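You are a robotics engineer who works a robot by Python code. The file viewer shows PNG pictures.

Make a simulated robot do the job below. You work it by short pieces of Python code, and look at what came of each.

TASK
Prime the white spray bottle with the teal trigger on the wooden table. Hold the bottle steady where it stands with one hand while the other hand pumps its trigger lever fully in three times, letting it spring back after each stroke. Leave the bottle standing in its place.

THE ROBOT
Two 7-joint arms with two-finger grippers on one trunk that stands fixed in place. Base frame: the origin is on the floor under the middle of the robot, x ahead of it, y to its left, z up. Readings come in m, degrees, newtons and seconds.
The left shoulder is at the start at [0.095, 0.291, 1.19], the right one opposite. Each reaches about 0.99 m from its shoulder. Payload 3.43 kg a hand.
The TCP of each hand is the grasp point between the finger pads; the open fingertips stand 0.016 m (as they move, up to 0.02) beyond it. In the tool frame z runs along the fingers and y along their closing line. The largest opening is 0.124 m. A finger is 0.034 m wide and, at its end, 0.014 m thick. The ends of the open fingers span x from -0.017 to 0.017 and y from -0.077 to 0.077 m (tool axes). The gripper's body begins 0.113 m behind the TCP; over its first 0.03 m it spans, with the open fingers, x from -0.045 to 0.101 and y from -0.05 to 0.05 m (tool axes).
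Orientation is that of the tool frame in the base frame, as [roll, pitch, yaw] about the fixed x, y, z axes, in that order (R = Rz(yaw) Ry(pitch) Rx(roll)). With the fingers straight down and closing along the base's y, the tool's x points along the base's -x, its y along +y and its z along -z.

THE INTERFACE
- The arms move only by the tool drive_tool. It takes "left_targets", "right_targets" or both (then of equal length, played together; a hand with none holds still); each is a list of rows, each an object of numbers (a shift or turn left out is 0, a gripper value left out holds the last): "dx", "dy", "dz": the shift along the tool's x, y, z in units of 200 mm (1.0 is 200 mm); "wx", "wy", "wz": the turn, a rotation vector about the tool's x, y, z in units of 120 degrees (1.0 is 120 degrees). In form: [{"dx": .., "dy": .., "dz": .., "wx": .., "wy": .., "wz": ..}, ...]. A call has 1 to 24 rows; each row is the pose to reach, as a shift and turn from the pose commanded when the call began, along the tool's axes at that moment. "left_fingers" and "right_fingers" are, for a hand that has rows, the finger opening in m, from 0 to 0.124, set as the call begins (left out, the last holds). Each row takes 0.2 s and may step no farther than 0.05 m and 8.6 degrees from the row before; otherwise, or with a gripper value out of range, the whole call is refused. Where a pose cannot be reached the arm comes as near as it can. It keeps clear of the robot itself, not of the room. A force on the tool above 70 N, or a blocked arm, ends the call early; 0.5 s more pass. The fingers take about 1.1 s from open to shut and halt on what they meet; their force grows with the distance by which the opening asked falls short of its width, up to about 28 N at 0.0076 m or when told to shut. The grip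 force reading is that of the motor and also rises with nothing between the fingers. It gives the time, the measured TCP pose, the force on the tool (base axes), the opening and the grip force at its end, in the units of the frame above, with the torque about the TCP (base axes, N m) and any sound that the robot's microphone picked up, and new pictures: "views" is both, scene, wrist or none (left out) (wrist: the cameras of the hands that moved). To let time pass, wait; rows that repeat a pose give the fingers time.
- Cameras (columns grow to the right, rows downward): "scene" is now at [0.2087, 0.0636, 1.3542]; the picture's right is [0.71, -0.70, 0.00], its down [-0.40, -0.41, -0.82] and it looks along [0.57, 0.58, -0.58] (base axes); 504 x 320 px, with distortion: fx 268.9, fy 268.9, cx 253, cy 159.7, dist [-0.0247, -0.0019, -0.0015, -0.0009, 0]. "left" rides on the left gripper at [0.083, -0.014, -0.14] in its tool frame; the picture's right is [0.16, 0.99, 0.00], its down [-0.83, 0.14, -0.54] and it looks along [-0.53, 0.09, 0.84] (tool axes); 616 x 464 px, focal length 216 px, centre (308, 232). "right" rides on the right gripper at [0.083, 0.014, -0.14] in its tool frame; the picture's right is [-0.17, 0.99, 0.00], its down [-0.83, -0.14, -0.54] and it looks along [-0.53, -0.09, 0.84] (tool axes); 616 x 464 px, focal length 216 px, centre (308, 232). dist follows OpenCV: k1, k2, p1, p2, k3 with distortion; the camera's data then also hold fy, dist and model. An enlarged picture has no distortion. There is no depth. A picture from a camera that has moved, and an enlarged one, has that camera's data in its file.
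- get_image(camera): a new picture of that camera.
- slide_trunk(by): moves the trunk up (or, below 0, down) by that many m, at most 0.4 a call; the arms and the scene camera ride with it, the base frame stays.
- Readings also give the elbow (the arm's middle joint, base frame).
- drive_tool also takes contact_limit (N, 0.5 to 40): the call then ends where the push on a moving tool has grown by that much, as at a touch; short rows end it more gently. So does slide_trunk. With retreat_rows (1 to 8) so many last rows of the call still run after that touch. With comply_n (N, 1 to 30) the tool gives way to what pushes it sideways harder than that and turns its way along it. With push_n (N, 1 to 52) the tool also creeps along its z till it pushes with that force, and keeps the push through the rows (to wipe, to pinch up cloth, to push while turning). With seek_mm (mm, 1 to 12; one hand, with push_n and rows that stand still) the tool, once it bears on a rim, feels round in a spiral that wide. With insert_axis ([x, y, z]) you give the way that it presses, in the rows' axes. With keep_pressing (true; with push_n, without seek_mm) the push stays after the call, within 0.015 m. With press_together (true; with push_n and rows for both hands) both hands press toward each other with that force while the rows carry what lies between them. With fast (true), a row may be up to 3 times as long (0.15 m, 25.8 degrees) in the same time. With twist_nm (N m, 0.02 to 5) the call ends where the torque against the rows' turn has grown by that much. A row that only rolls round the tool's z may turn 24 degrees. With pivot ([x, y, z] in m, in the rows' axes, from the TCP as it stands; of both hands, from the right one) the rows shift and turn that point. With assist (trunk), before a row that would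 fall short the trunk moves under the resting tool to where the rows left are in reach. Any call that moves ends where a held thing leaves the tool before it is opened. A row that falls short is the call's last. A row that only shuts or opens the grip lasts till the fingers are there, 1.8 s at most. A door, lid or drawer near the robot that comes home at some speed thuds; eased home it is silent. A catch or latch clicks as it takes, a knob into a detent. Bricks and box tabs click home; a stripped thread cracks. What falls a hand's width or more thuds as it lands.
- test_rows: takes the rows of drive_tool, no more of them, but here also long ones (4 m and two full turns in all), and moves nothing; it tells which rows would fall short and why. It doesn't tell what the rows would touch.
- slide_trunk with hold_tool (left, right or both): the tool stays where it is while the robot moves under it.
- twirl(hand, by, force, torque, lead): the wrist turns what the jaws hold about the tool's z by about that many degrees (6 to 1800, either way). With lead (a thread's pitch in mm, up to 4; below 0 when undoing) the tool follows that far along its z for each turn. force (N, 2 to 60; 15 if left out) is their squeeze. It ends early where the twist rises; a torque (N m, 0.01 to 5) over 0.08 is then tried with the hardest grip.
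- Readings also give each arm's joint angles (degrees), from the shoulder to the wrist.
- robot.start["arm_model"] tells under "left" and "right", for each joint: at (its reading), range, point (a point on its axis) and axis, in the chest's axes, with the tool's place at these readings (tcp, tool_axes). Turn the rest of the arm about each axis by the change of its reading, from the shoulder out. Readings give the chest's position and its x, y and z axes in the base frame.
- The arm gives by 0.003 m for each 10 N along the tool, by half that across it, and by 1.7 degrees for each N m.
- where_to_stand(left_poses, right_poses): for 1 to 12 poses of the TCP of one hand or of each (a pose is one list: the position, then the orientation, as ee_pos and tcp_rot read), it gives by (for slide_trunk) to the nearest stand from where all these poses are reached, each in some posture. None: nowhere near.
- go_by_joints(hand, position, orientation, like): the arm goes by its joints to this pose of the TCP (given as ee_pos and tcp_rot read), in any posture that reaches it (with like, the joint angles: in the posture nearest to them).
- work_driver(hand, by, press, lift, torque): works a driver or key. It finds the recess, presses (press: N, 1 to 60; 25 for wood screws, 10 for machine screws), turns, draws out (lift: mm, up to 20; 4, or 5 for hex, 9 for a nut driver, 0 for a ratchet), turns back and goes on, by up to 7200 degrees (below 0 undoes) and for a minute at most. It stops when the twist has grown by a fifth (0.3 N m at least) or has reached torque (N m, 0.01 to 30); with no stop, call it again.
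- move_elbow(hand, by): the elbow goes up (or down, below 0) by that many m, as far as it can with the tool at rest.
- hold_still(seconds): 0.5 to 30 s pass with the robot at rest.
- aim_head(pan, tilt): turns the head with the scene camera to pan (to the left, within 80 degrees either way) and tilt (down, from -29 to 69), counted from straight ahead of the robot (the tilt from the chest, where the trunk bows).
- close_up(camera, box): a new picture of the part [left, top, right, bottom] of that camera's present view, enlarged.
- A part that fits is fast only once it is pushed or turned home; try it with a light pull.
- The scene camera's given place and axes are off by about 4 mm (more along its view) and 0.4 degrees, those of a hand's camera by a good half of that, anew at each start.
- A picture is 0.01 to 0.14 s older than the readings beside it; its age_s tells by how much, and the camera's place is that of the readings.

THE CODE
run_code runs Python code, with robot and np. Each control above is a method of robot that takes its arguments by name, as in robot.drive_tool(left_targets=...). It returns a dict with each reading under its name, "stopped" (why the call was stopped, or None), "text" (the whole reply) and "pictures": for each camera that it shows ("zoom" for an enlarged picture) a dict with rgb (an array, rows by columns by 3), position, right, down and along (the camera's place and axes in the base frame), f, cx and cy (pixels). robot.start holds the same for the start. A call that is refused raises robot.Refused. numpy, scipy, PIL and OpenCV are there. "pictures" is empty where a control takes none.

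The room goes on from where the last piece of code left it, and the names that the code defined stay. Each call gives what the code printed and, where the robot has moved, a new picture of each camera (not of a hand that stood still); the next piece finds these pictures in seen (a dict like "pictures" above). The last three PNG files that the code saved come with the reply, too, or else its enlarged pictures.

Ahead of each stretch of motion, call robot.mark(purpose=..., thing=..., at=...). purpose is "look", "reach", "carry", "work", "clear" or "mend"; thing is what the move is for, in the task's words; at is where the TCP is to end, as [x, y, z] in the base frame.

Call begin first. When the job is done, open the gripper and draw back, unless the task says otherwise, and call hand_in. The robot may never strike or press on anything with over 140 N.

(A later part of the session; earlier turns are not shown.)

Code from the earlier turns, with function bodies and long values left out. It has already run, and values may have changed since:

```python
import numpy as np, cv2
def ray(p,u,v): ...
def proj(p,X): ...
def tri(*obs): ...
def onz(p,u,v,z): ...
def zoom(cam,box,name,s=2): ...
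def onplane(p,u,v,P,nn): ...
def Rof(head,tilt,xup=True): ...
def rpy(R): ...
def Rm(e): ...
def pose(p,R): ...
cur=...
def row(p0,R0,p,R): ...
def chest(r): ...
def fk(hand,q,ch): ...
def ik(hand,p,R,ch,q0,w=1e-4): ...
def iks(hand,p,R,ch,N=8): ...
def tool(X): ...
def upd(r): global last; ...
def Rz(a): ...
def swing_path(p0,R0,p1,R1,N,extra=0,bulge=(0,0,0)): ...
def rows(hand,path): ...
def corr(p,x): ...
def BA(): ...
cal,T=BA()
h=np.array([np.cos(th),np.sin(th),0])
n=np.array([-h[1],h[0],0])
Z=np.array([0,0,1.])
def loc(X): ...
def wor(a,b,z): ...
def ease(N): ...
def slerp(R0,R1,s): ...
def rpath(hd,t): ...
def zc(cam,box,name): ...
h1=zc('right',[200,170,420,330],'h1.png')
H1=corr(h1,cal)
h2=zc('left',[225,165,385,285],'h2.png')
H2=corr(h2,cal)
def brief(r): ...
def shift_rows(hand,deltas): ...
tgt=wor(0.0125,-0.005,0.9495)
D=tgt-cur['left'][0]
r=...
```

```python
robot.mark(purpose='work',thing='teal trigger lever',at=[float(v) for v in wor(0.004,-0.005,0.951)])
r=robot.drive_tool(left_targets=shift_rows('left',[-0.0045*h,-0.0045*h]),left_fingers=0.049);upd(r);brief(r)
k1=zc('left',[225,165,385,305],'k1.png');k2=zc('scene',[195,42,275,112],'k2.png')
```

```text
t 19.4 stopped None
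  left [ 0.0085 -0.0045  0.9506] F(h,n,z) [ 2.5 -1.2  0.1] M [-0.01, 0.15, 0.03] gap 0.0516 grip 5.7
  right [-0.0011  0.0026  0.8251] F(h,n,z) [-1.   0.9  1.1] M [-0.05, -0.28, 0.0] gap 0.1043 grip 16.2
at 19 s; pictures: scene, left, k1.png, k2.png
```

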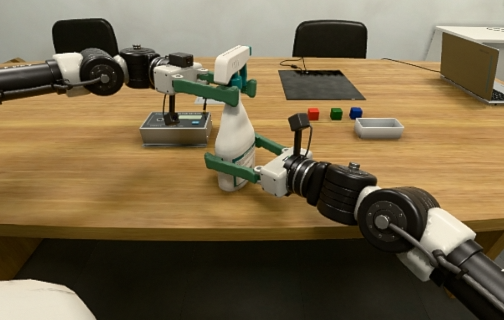

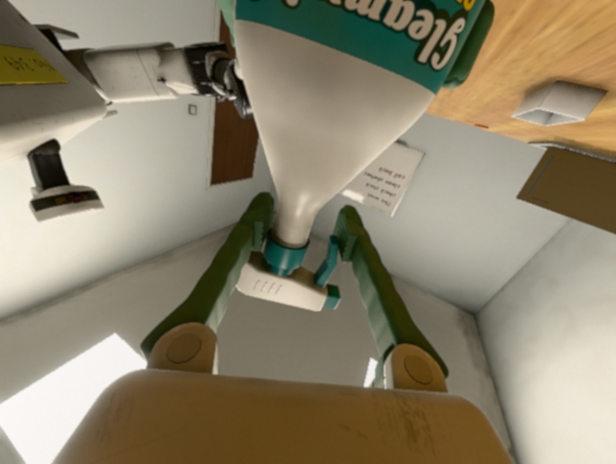

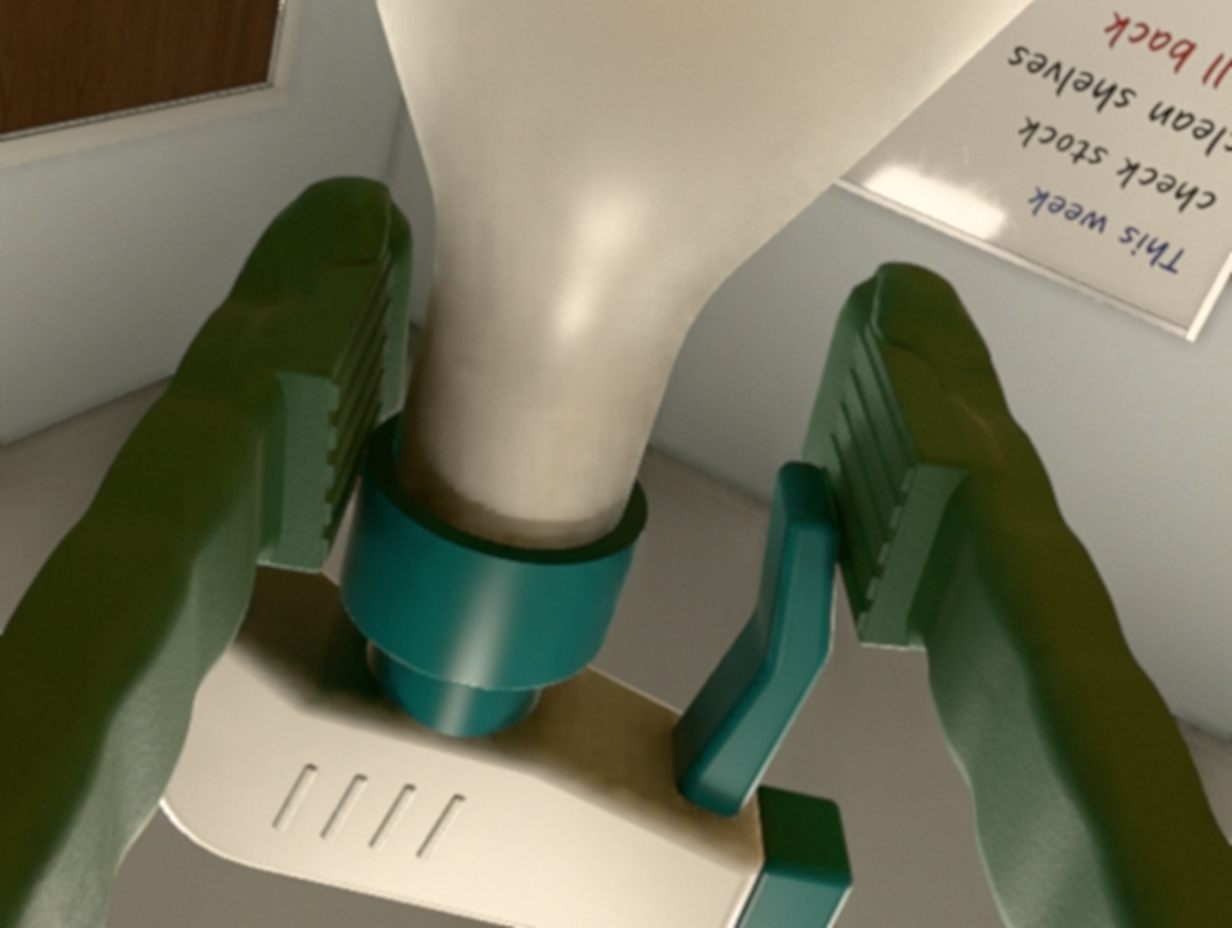

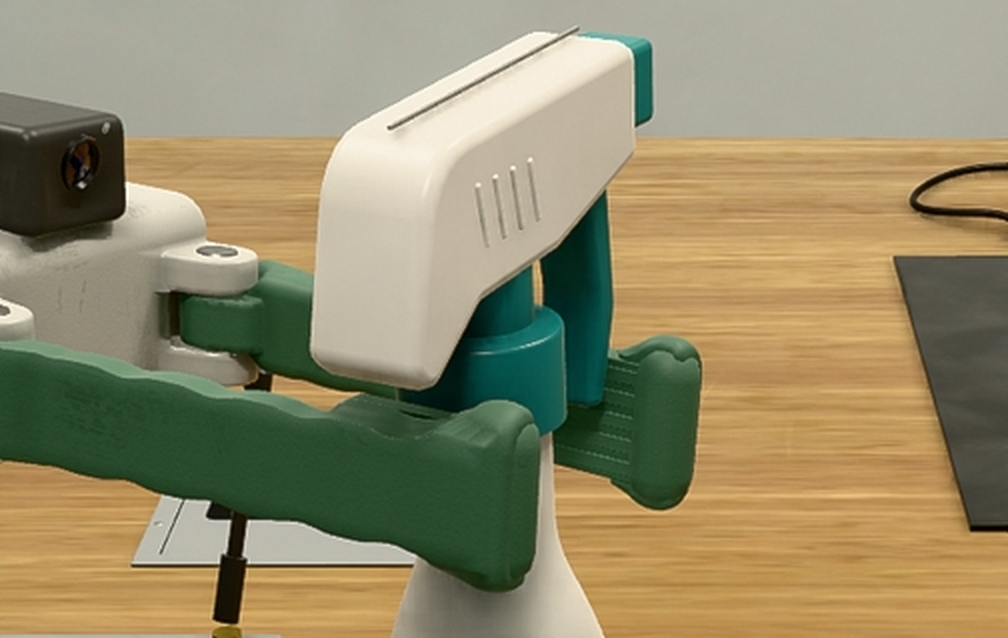

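```python
r=robot.drive_tool(left_targets=shift_rows('left',[-0.001*h,-0.0025*h-0.0005*n,-0.0025*h-0.0005*n]),left_fingers=0.037);upd(r);brief(r)
l1=zc('left',[225,165,385,305],'l1.png');l2=zc('scene',[195,42,275,112],'l2.png')
```

```text
t 20.5 stopped None
  left [ 0.0058 -0.0047  0.9497] F(h,n,z) [ 2.1 -0.3  0.1] M [-0.01, 0.01, -0.02] gap 0.0426 grip 16.5
  right [0.0004 0.0022 0.8252] F(h,n,z) [-0.9 -0.3  2.6] M [0.04, -0.2, -0.04] gap 0.1043 grip 16.1
  >> heard: click
at 21 s; pictures: scene, left, l1.png, l2.png
```

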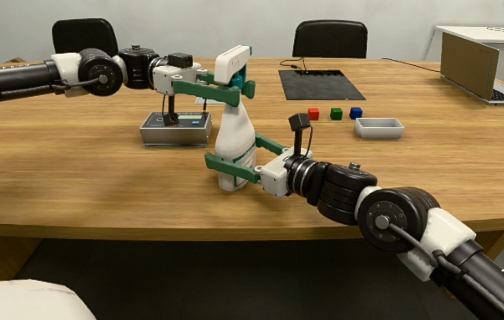

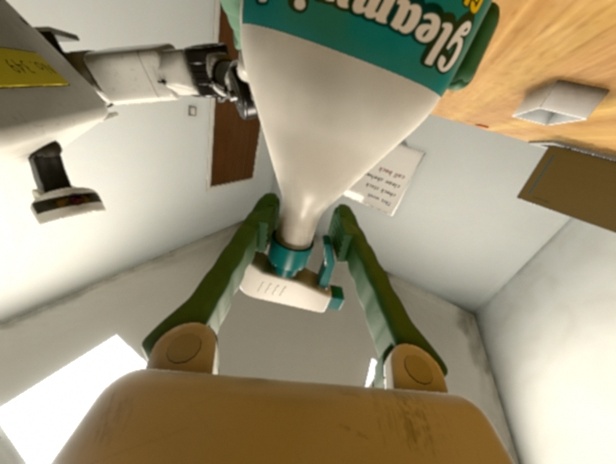

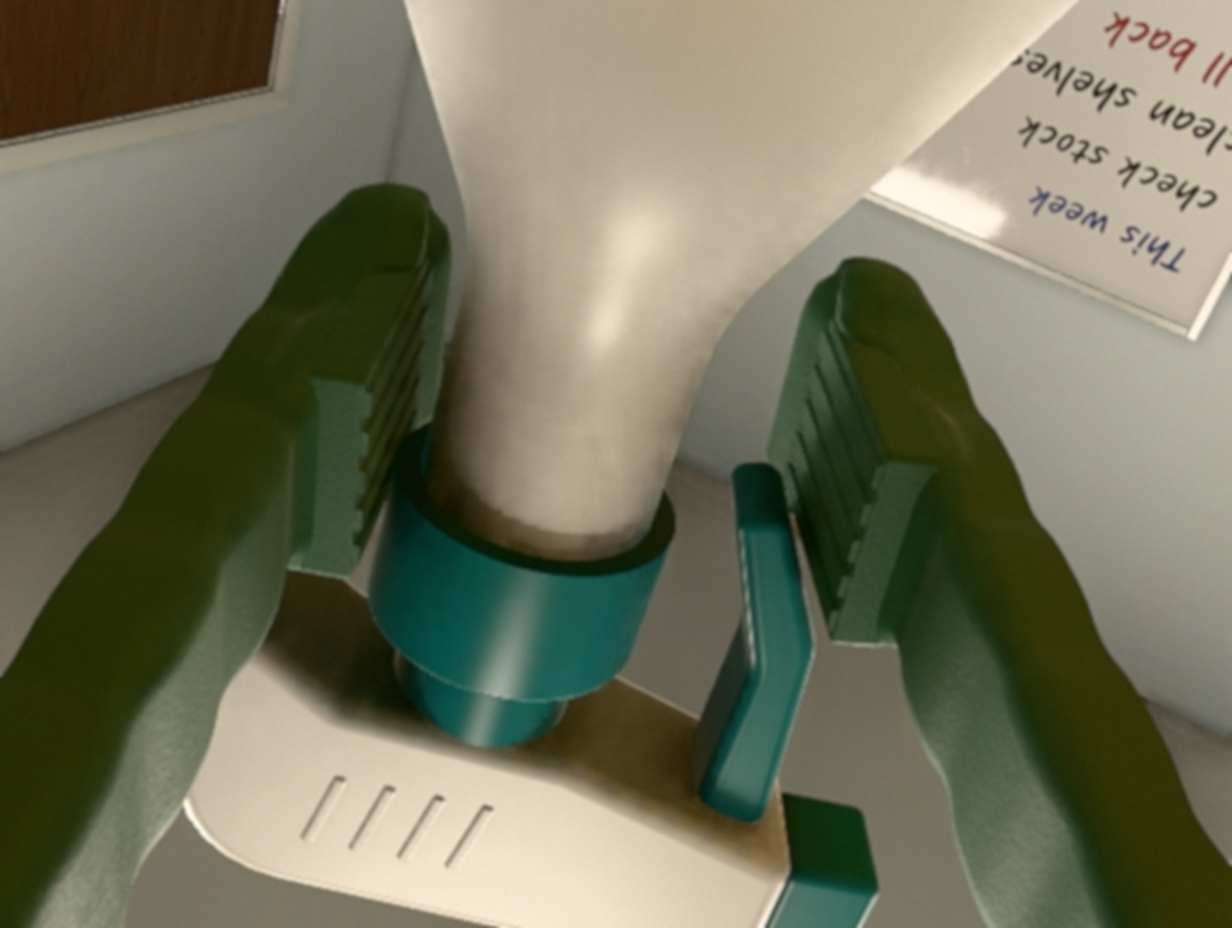

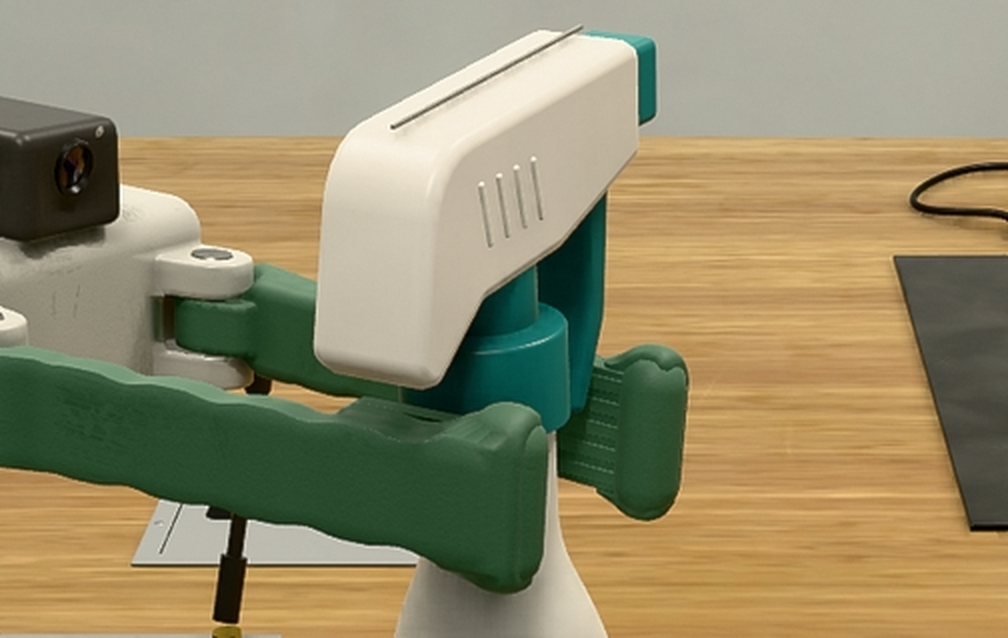

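```python
r=robot.drive_tool(left_targets=[{}],left_fingers=0.0335);upd(r);brief(r)
m1=zc('left',[225,165,385,305],'m1.png')
```

```text
t 21.6 stopped None
  left [ 0.0059 -0.0043  0.9496] F(h,n,z) [ 1.3 -1.5 -1.9] M [-0.01, -0.05, 0.16] gap 0.0426 grip 27.0
  right [0.0003 0.0024 0.8252] F(h,n,z) [-1.7  0.7  2.5] M [-0.03, -0.2, -0.22] gap 0.1043 grip 17.0
at 22 s; pictures: scene, m1.png
```

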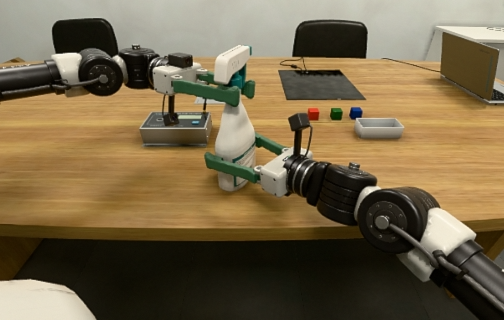

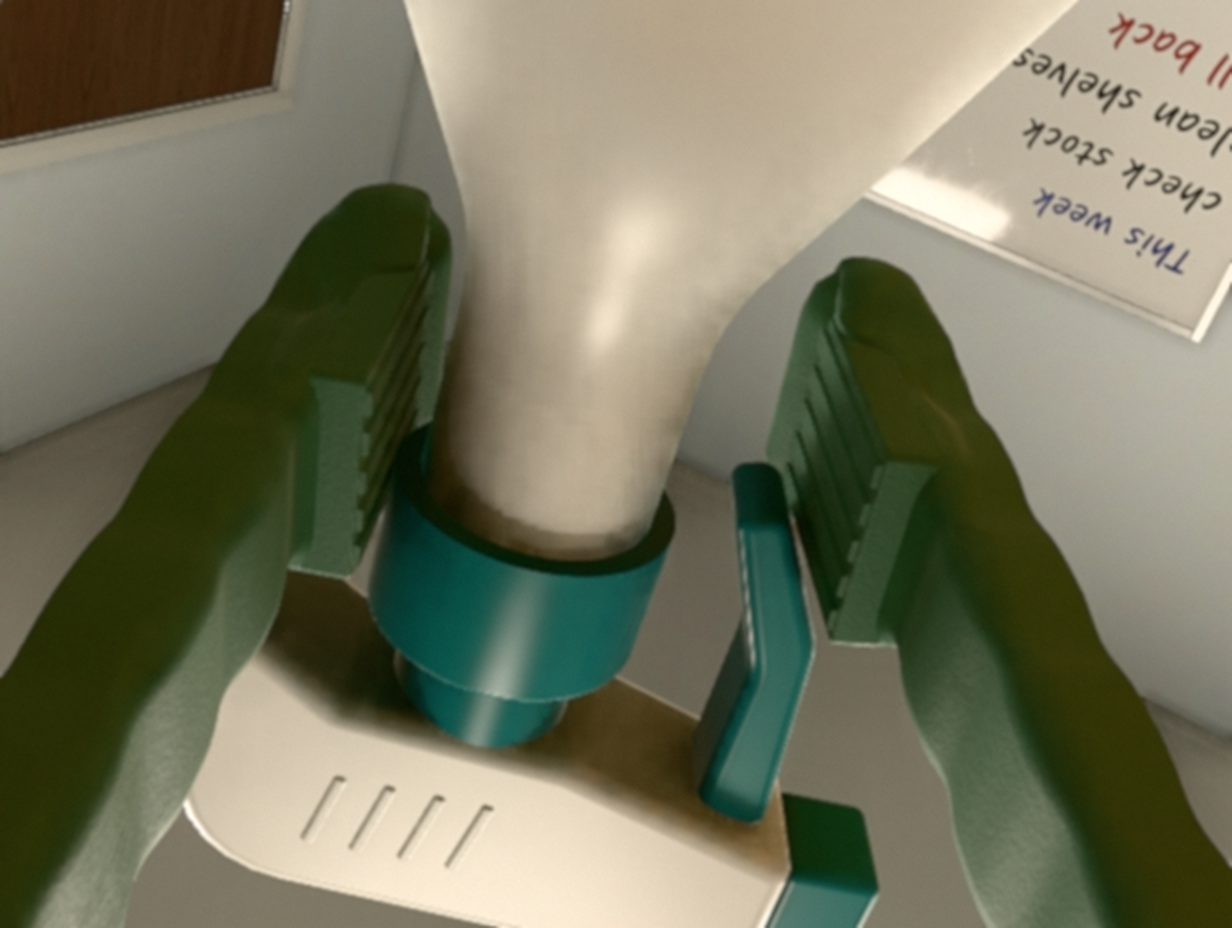

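```python
def release():
    r=robot.drive_tool(left_targets=shift_rows('left',[0.0075*h*s for s in (0.2,0.85,1)]),left_fingers=0.067);upd(r);brief(r);return r
def squeeze():
    r=robot.drive_tool(left_targets=shift_rows('left',[-0.0075*h*s for s in (0.3,0.9,1)]),left_fingers=0.036);upd(r);brief(r);return r
robot.mark(purpose='work',thing='teal trigger lever',at=[float(v) for v in cur['left'][0]+0.0075*h])
release()
n1_=zc('left',[225,165,385,305],'n1.png');n2_=zc('scene',[195,42,275,112],'n2.png');n3_=zc('right',[200,170,420,330],'n3.png')
```

```text
t 23.1 stopped None
  left [ 0.0131 -0.0047  0.9511] F(h,n,z) [-0.4  0.3 -0.5] M [0.0, -0.01, -0.01] gap 0.0668 grip 0.0
  right [0.0003 0.0023 0.8249] F(h,n,z) [0.4 1.  0.3] M [0.06, 0.06, 0.02] gap 0.1043 grip 16.2
at 23 s; pictures: scene, right, left, n1.png, n2.png, n3.png
```

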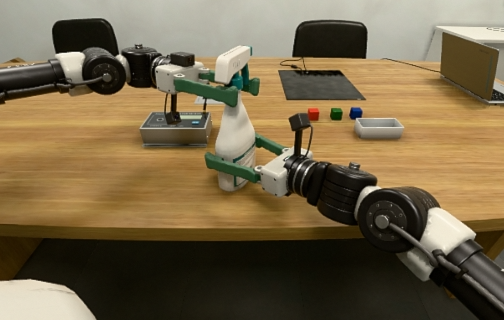

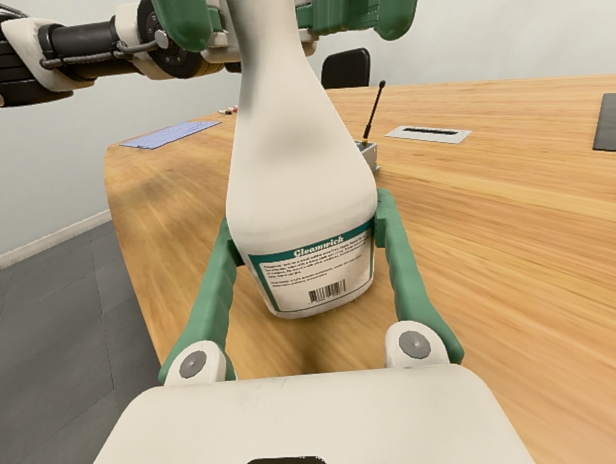

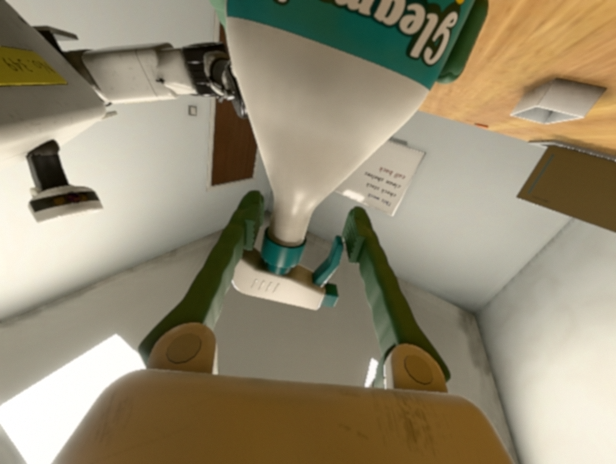

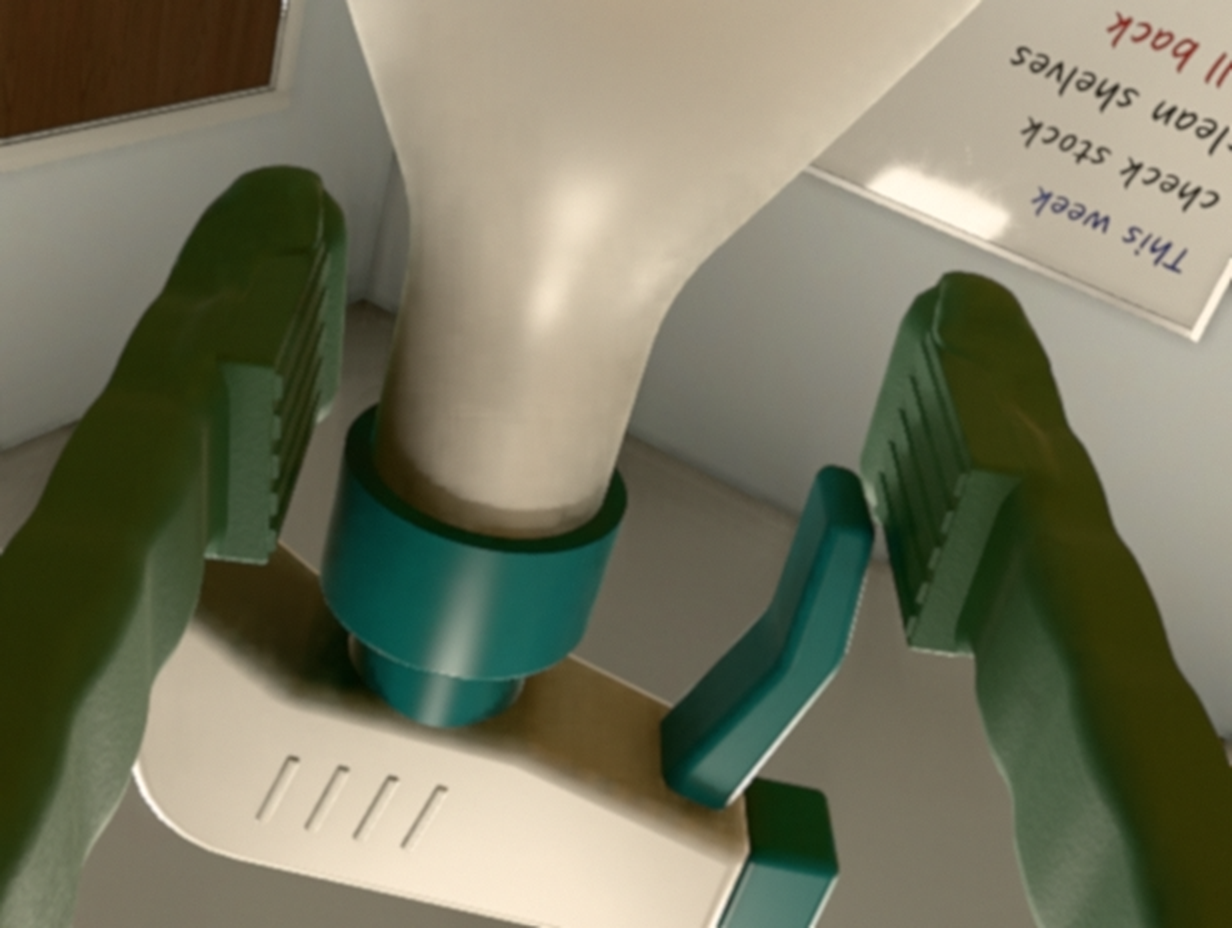

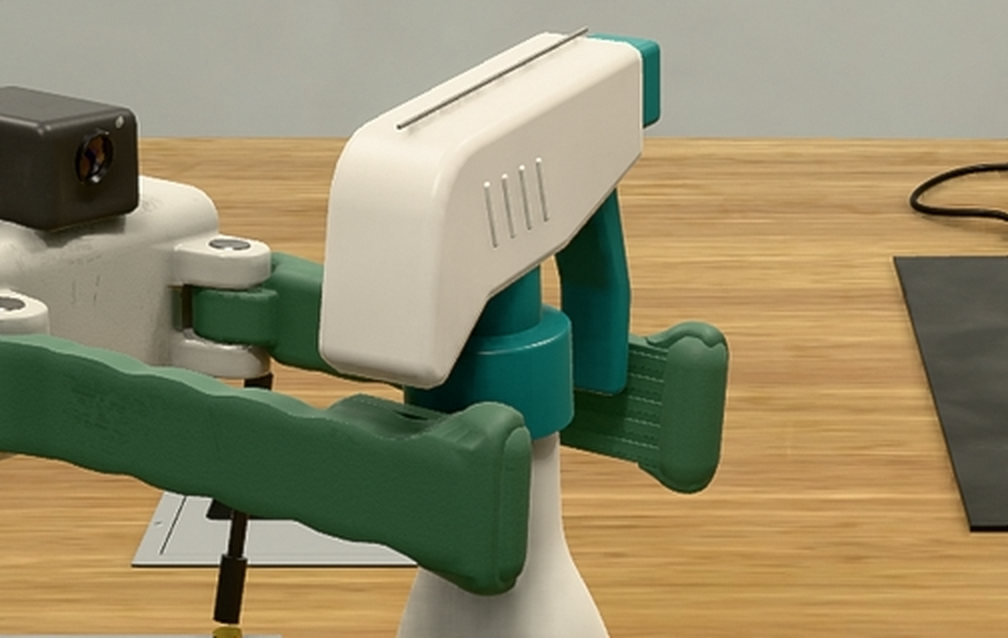

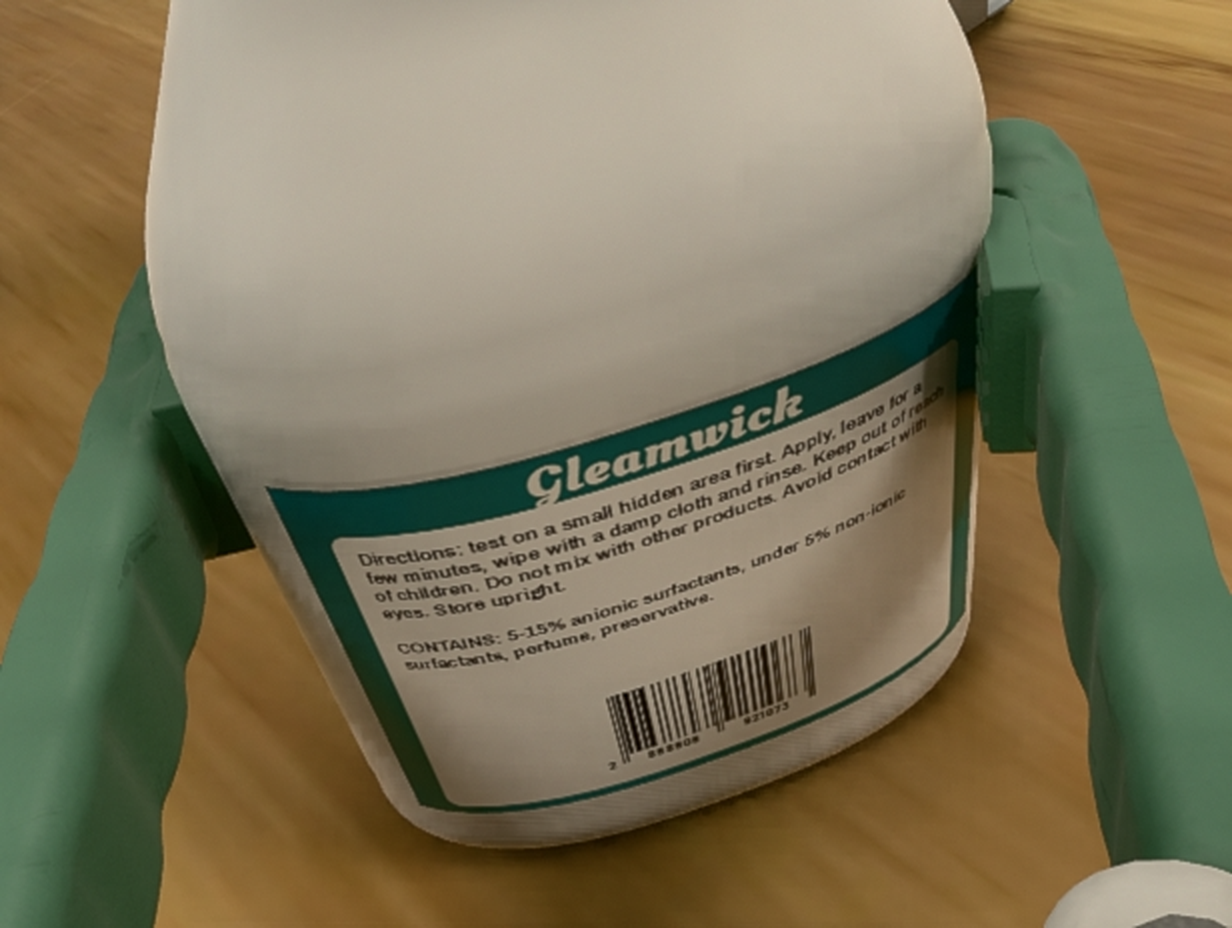

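```python
robot.mark(purpose='work',thing='teal trigger lever',at=[float(v) for v in cur['left'][0]-0.007*h])
def squeeze():
    r=robot.drive_tool(left_targets=shift_rows('left',[-0.007*h*s for s in (0.2,0.8,1)]),left_fingers=0.036);upd(r);brief(r);return r
def release():
    r=robot.drive_tool(left_targets=shift_rows('left',[0.007*h*s for s in (0.2,0.85,1)]),left_fingers=0.067);upd(r);brief(r);return r
squeeze()
o1=zc('left',[225,165,385,305],'o1.png');o2=zc('scene',[195,42,275,112],'o2.png')
```

```text
t 25.1 stopped None
  left [ 0.007  -0.0037  0.9497] F(h,n,z) [-0.   0.5 -3.6] M [-0.03, -0.04, -0.01] gap 0.0427 grip 21.3
  right [0.0003 0.0027 0.8251] F(h,n,z) [-1.2 -0.1  1.2] M [-0.06, -0.13, 0.02] gap 0.1043 grip 16.5
  >> heard: click
at 25 s; pictures: scene, left, o1.png, o2.png
```

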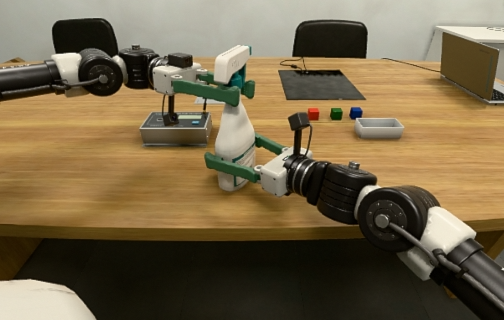

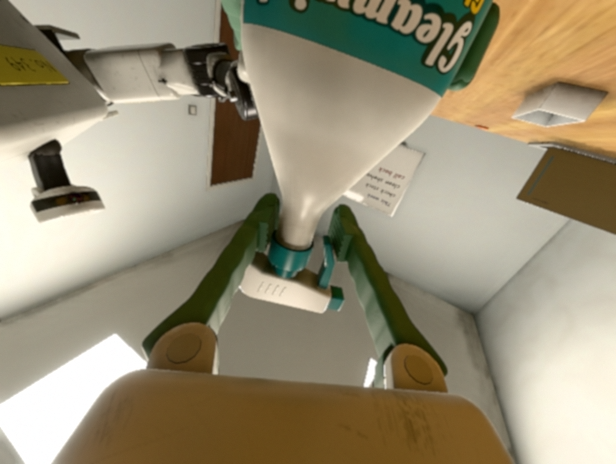

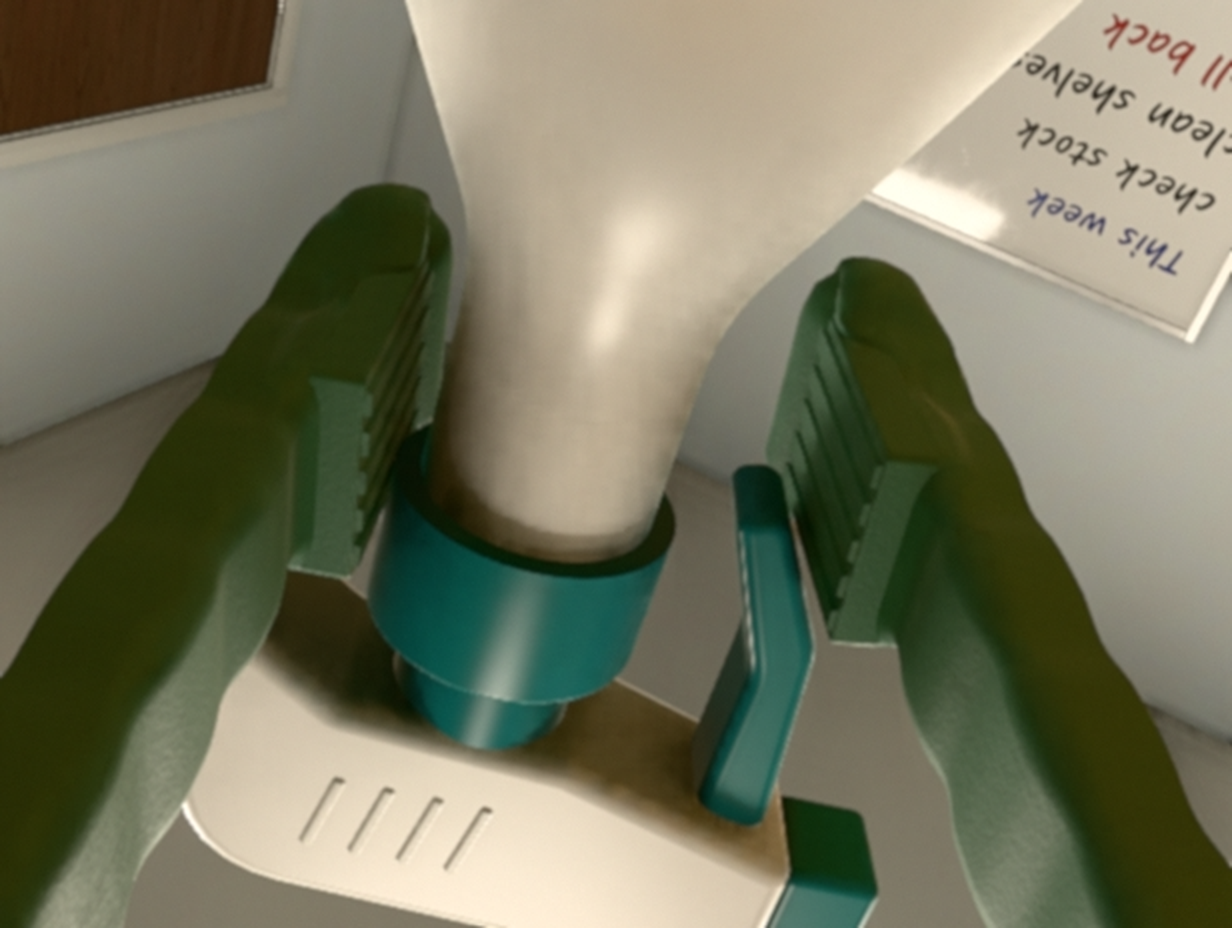

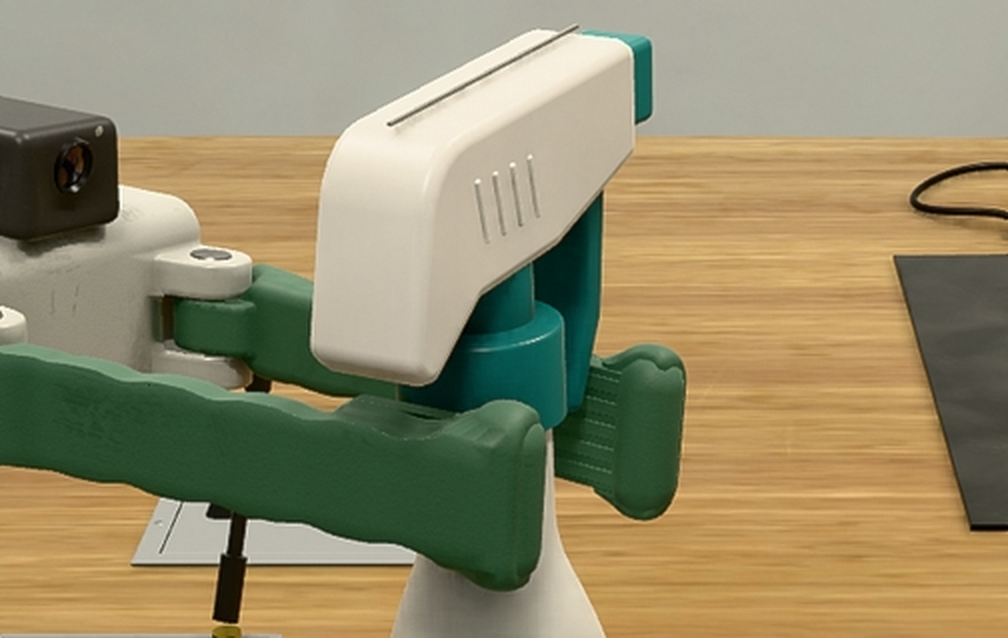

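```python
robot.mark(purpose='work',thing='teal trigger lever',at=[float(v) for v in cur['left'][0]+0.007*h])
release()
p1_=zc('left',[225,165,385,305],'p1.png')
```

```text
t 26.8 stopped None
  left [ 0.0137 -0.0049  0.9498] F(h,n,z) [0.1 0.8 0.2] M [-0.02, -0.02, 0.01] gap 0.0665 grip 0.0
  right [0.0006 0.0024 0.8248] F(h,n,z) [ 0.6  0.2 -0.2] M [-0.06, 0.05, 0.03] gap 0.1043 grip 16.1
at 27 s; pictures: scene, left, p1.png
```

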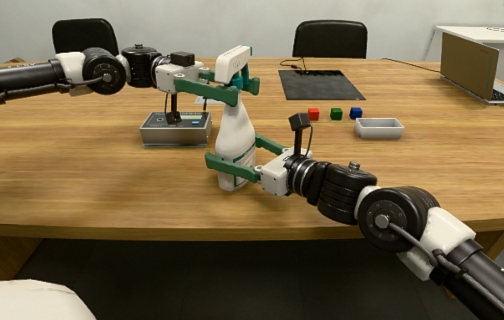

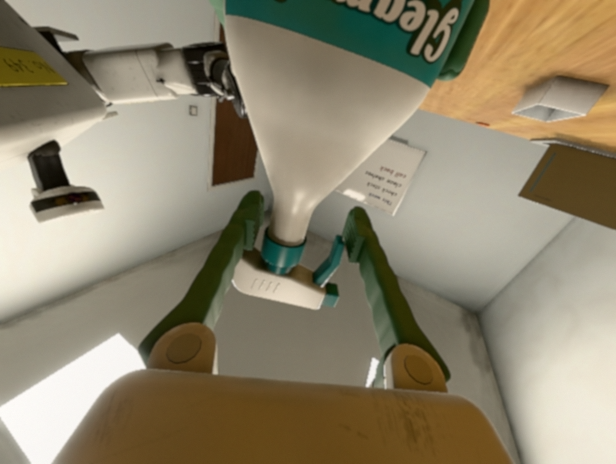

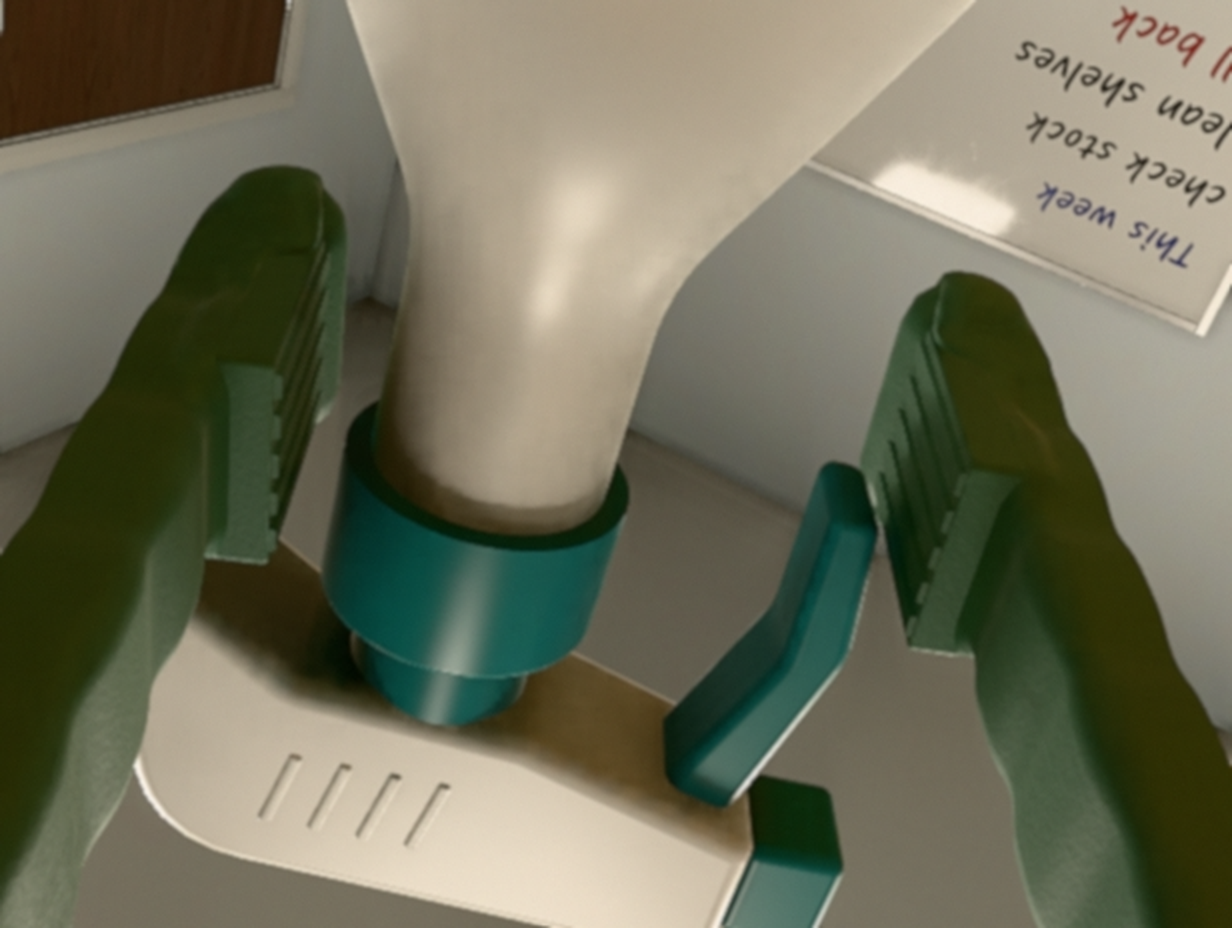

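```python
robot.mark(purpose='work',thing='teal trigger lever',at=[float(v) for v in cur['left'][0]-0.007*h])
r=squeeze()
q1_=zc('left',[225,165,385,305],'q1.png')
if r['left_finger_gap']<0.0432 and 'click' in r['text']:
    robot.mark(purpose='work',thing='teal trigger lever',at=[float(v) for v in cur['left'][0]+0.007*h])
    release()
    q2_=zc('left',[225,165,385,305],'q2.png');q3_=zc('scene',[195,42,275,112],'q3.png')
```

```text
t 27.8 stopped None
  left [ 0.0068 -0.0069  0.9496] F(h,n,z) [-0.4 -0.6  1.1] M [-0.02, 0.14, 0.0] gap 0.0433 grip 17.8
  right [0.0005 0.0025 0.8249] F(h,n,z) [ 0.1 -0.6  0.6] M [-0.1, -0.05, 0.03] gap 0.1043 grip 16.2
  >> heard: click
at 28 s; pictures: scene, left, q1.png
```

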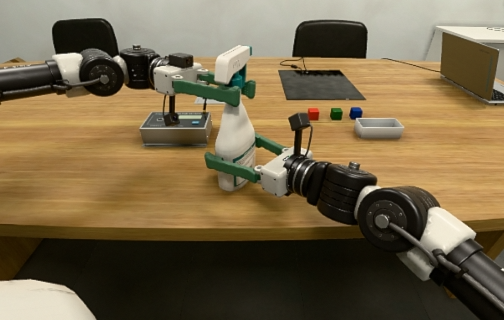

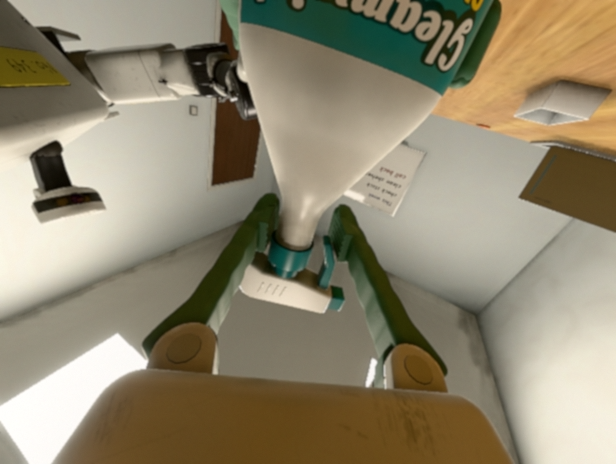

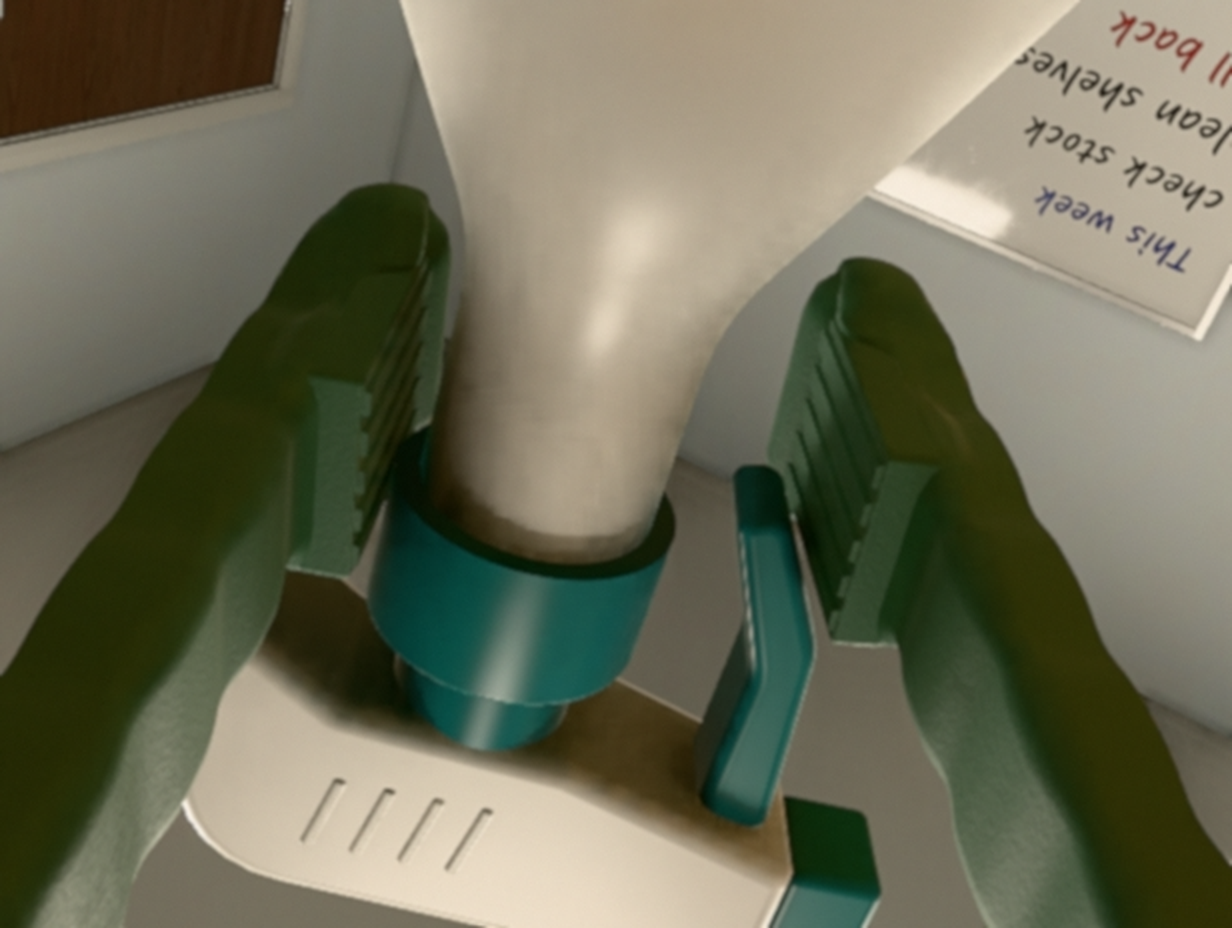

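```python
robot.mark(purpose='work',thing='teal trigger lever',at=[float(v) for v in cur['left'][0]+0.007*h])
r=robot.drive_tool(left_targets=shift_rows('left',[0.007*h*s for s in (0.2,0.85,1)]),left_fingers=0.074);upd(r);brief(r)
q2_=zc('left',[225,165,385,305],'q2.png');q3_=zc('scene',[195,42,275,112],'q3.png')
zr=cur['right'][1][:,2]
print(robot.test_rows(left_targets=shift_rows('left',[0.13*n*s for s in ease(8)]),right_targets=shift_rows('right',[-0.14*zr*s+Z*0.02*s*s for s in ease(8)]))['text'])
```

```text
t 28.6 stopped None
  left [ 0.0131 -0.0049  0.9512] F(h,n,z) [0.3 0.6 1.5] M [0.02, 0.01, 0.01] gap 0.0744 grip 0.1
  right [0.0002 0.0026 0.8248] F(h,n,z) [-0.9  0.4  1.1] M [-0.04, 0.0, -0.04] gap 0.1043 grip 16.0
every row is in reach
at 29 s; pictures: scene, left, q2.png, q3.png
```

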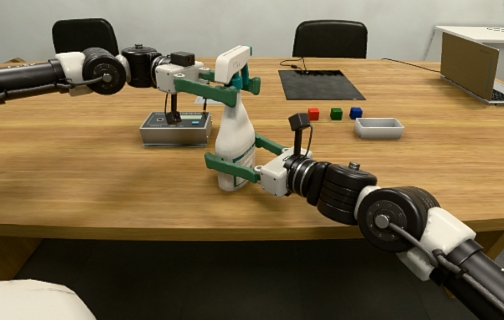

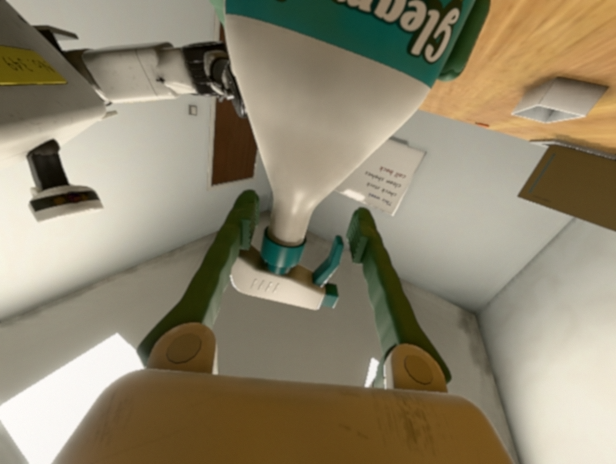

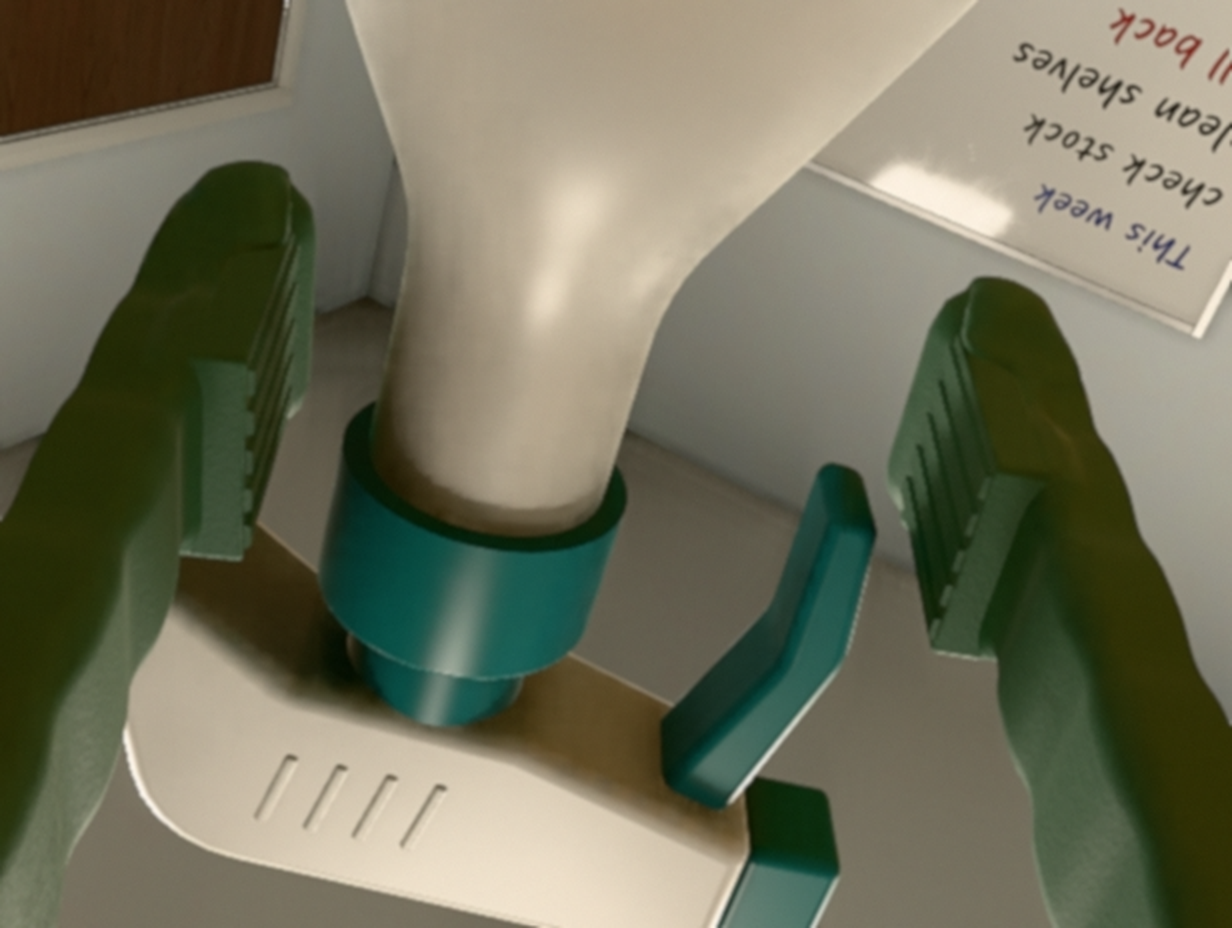

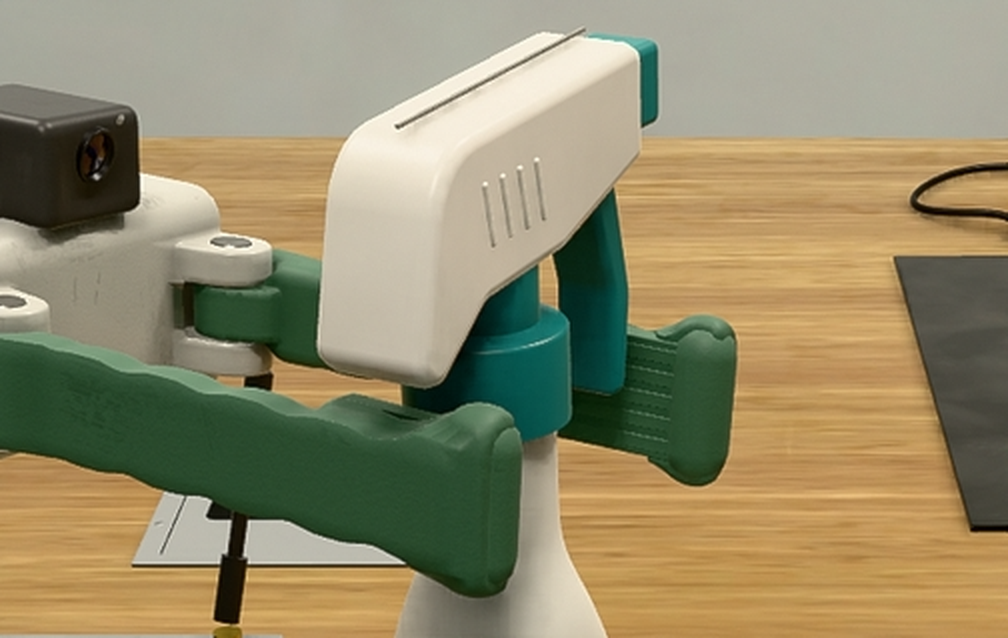

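```python
robot.mark(purpose='clear',thing='teal trigger lever',at=[float(v) for v in cur['left'][0]+0.13*n])
r=robot.drive_tool(left_targets=shift_rows('left',[0.13*n*s-0.002*Z*min(1,8*s) for s in ease(8)]),left_fingers=0.09);upd(r);brief(r)
if r['stopped'] is None:
    zr=cur['right'][1][:,2]
    robot.mark(purpose='clear',thing='white spray bottle',at=[float(v) for v in cur['right'][0]-0.15*zr+0.02*Z])
    r=robot.drive_tool(right_targets=[{}],right_fingers=0.124);upd(r);brief(r)
    if r['right_finger_gap']>0.12:
        r=robot.drive_tool(right_targets=shift_rows('right',[-0.15*zr*s+Z*0.02*s*s for s in ease(9)]));upd(r);brief(r)
s1=zc('scene',[205,42,265,102],'s1.png');s2=zc('right',[230,120,390,260],'s2.png')
print(proj(corr(s1,cal),T['line0']),proj(corr(s1,cal),T['line1']))
for k in ('labTL','labTR','labBL','labBR'): print(k,proj(corr(s2,cal),T[k]))
```

```text
t 30.5 stopped None
  left [0.0139 0.1256 0.9481] F(h,n,z) [-0.5 -1.1 -0.5] M [0.0, 0.0, -0.03] gap 0.0903 grip 0.1
  right [0.0001 0.0025 0.8248] F(h,n,z) [-1.7  0.1 -0.4] M [-0.09, 0.17, -0.06] gap 0.1043 grip 16.5
t 31.3 stopped None
  left [0.014  0.1254 0.9482] F(h,n,z) [-0.3 -0.   1. ] M [-0.02, -0.01, 0.0] gap 0.0903 grip 0.1
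  right [0.0005 0.0022 0.8249] F(h,n,z) [-0.9 -0.3 -0.1] M [-0.02, 0.02, -0.02] gap 0.1238 grip 0.1
t 33.5 stopped None
  left [0.014  0.1253 0.9484] F(h,n,z) [-0.6  0.8  1. ] M [-0.03, 0.0, 0.01] gap 0.0903 grip 0.0
  right [-0.0396 -0.1411  0.8631] F(h,n,z) [ 0.  -0.6  1.2] M [-0.02, -0.01, 0.0] gap 0.1238 grip 0.0
[381.6312 147.4902] [600.3179  36.2623]
labTL [412.318  476.3618]
labTR [841.1544 353.1968]
labBL [485.7178 743.7411]
labBR [856.3745 632.2111]
at 33 s; pictures: scene, right, left, s1.png, s2.png
```

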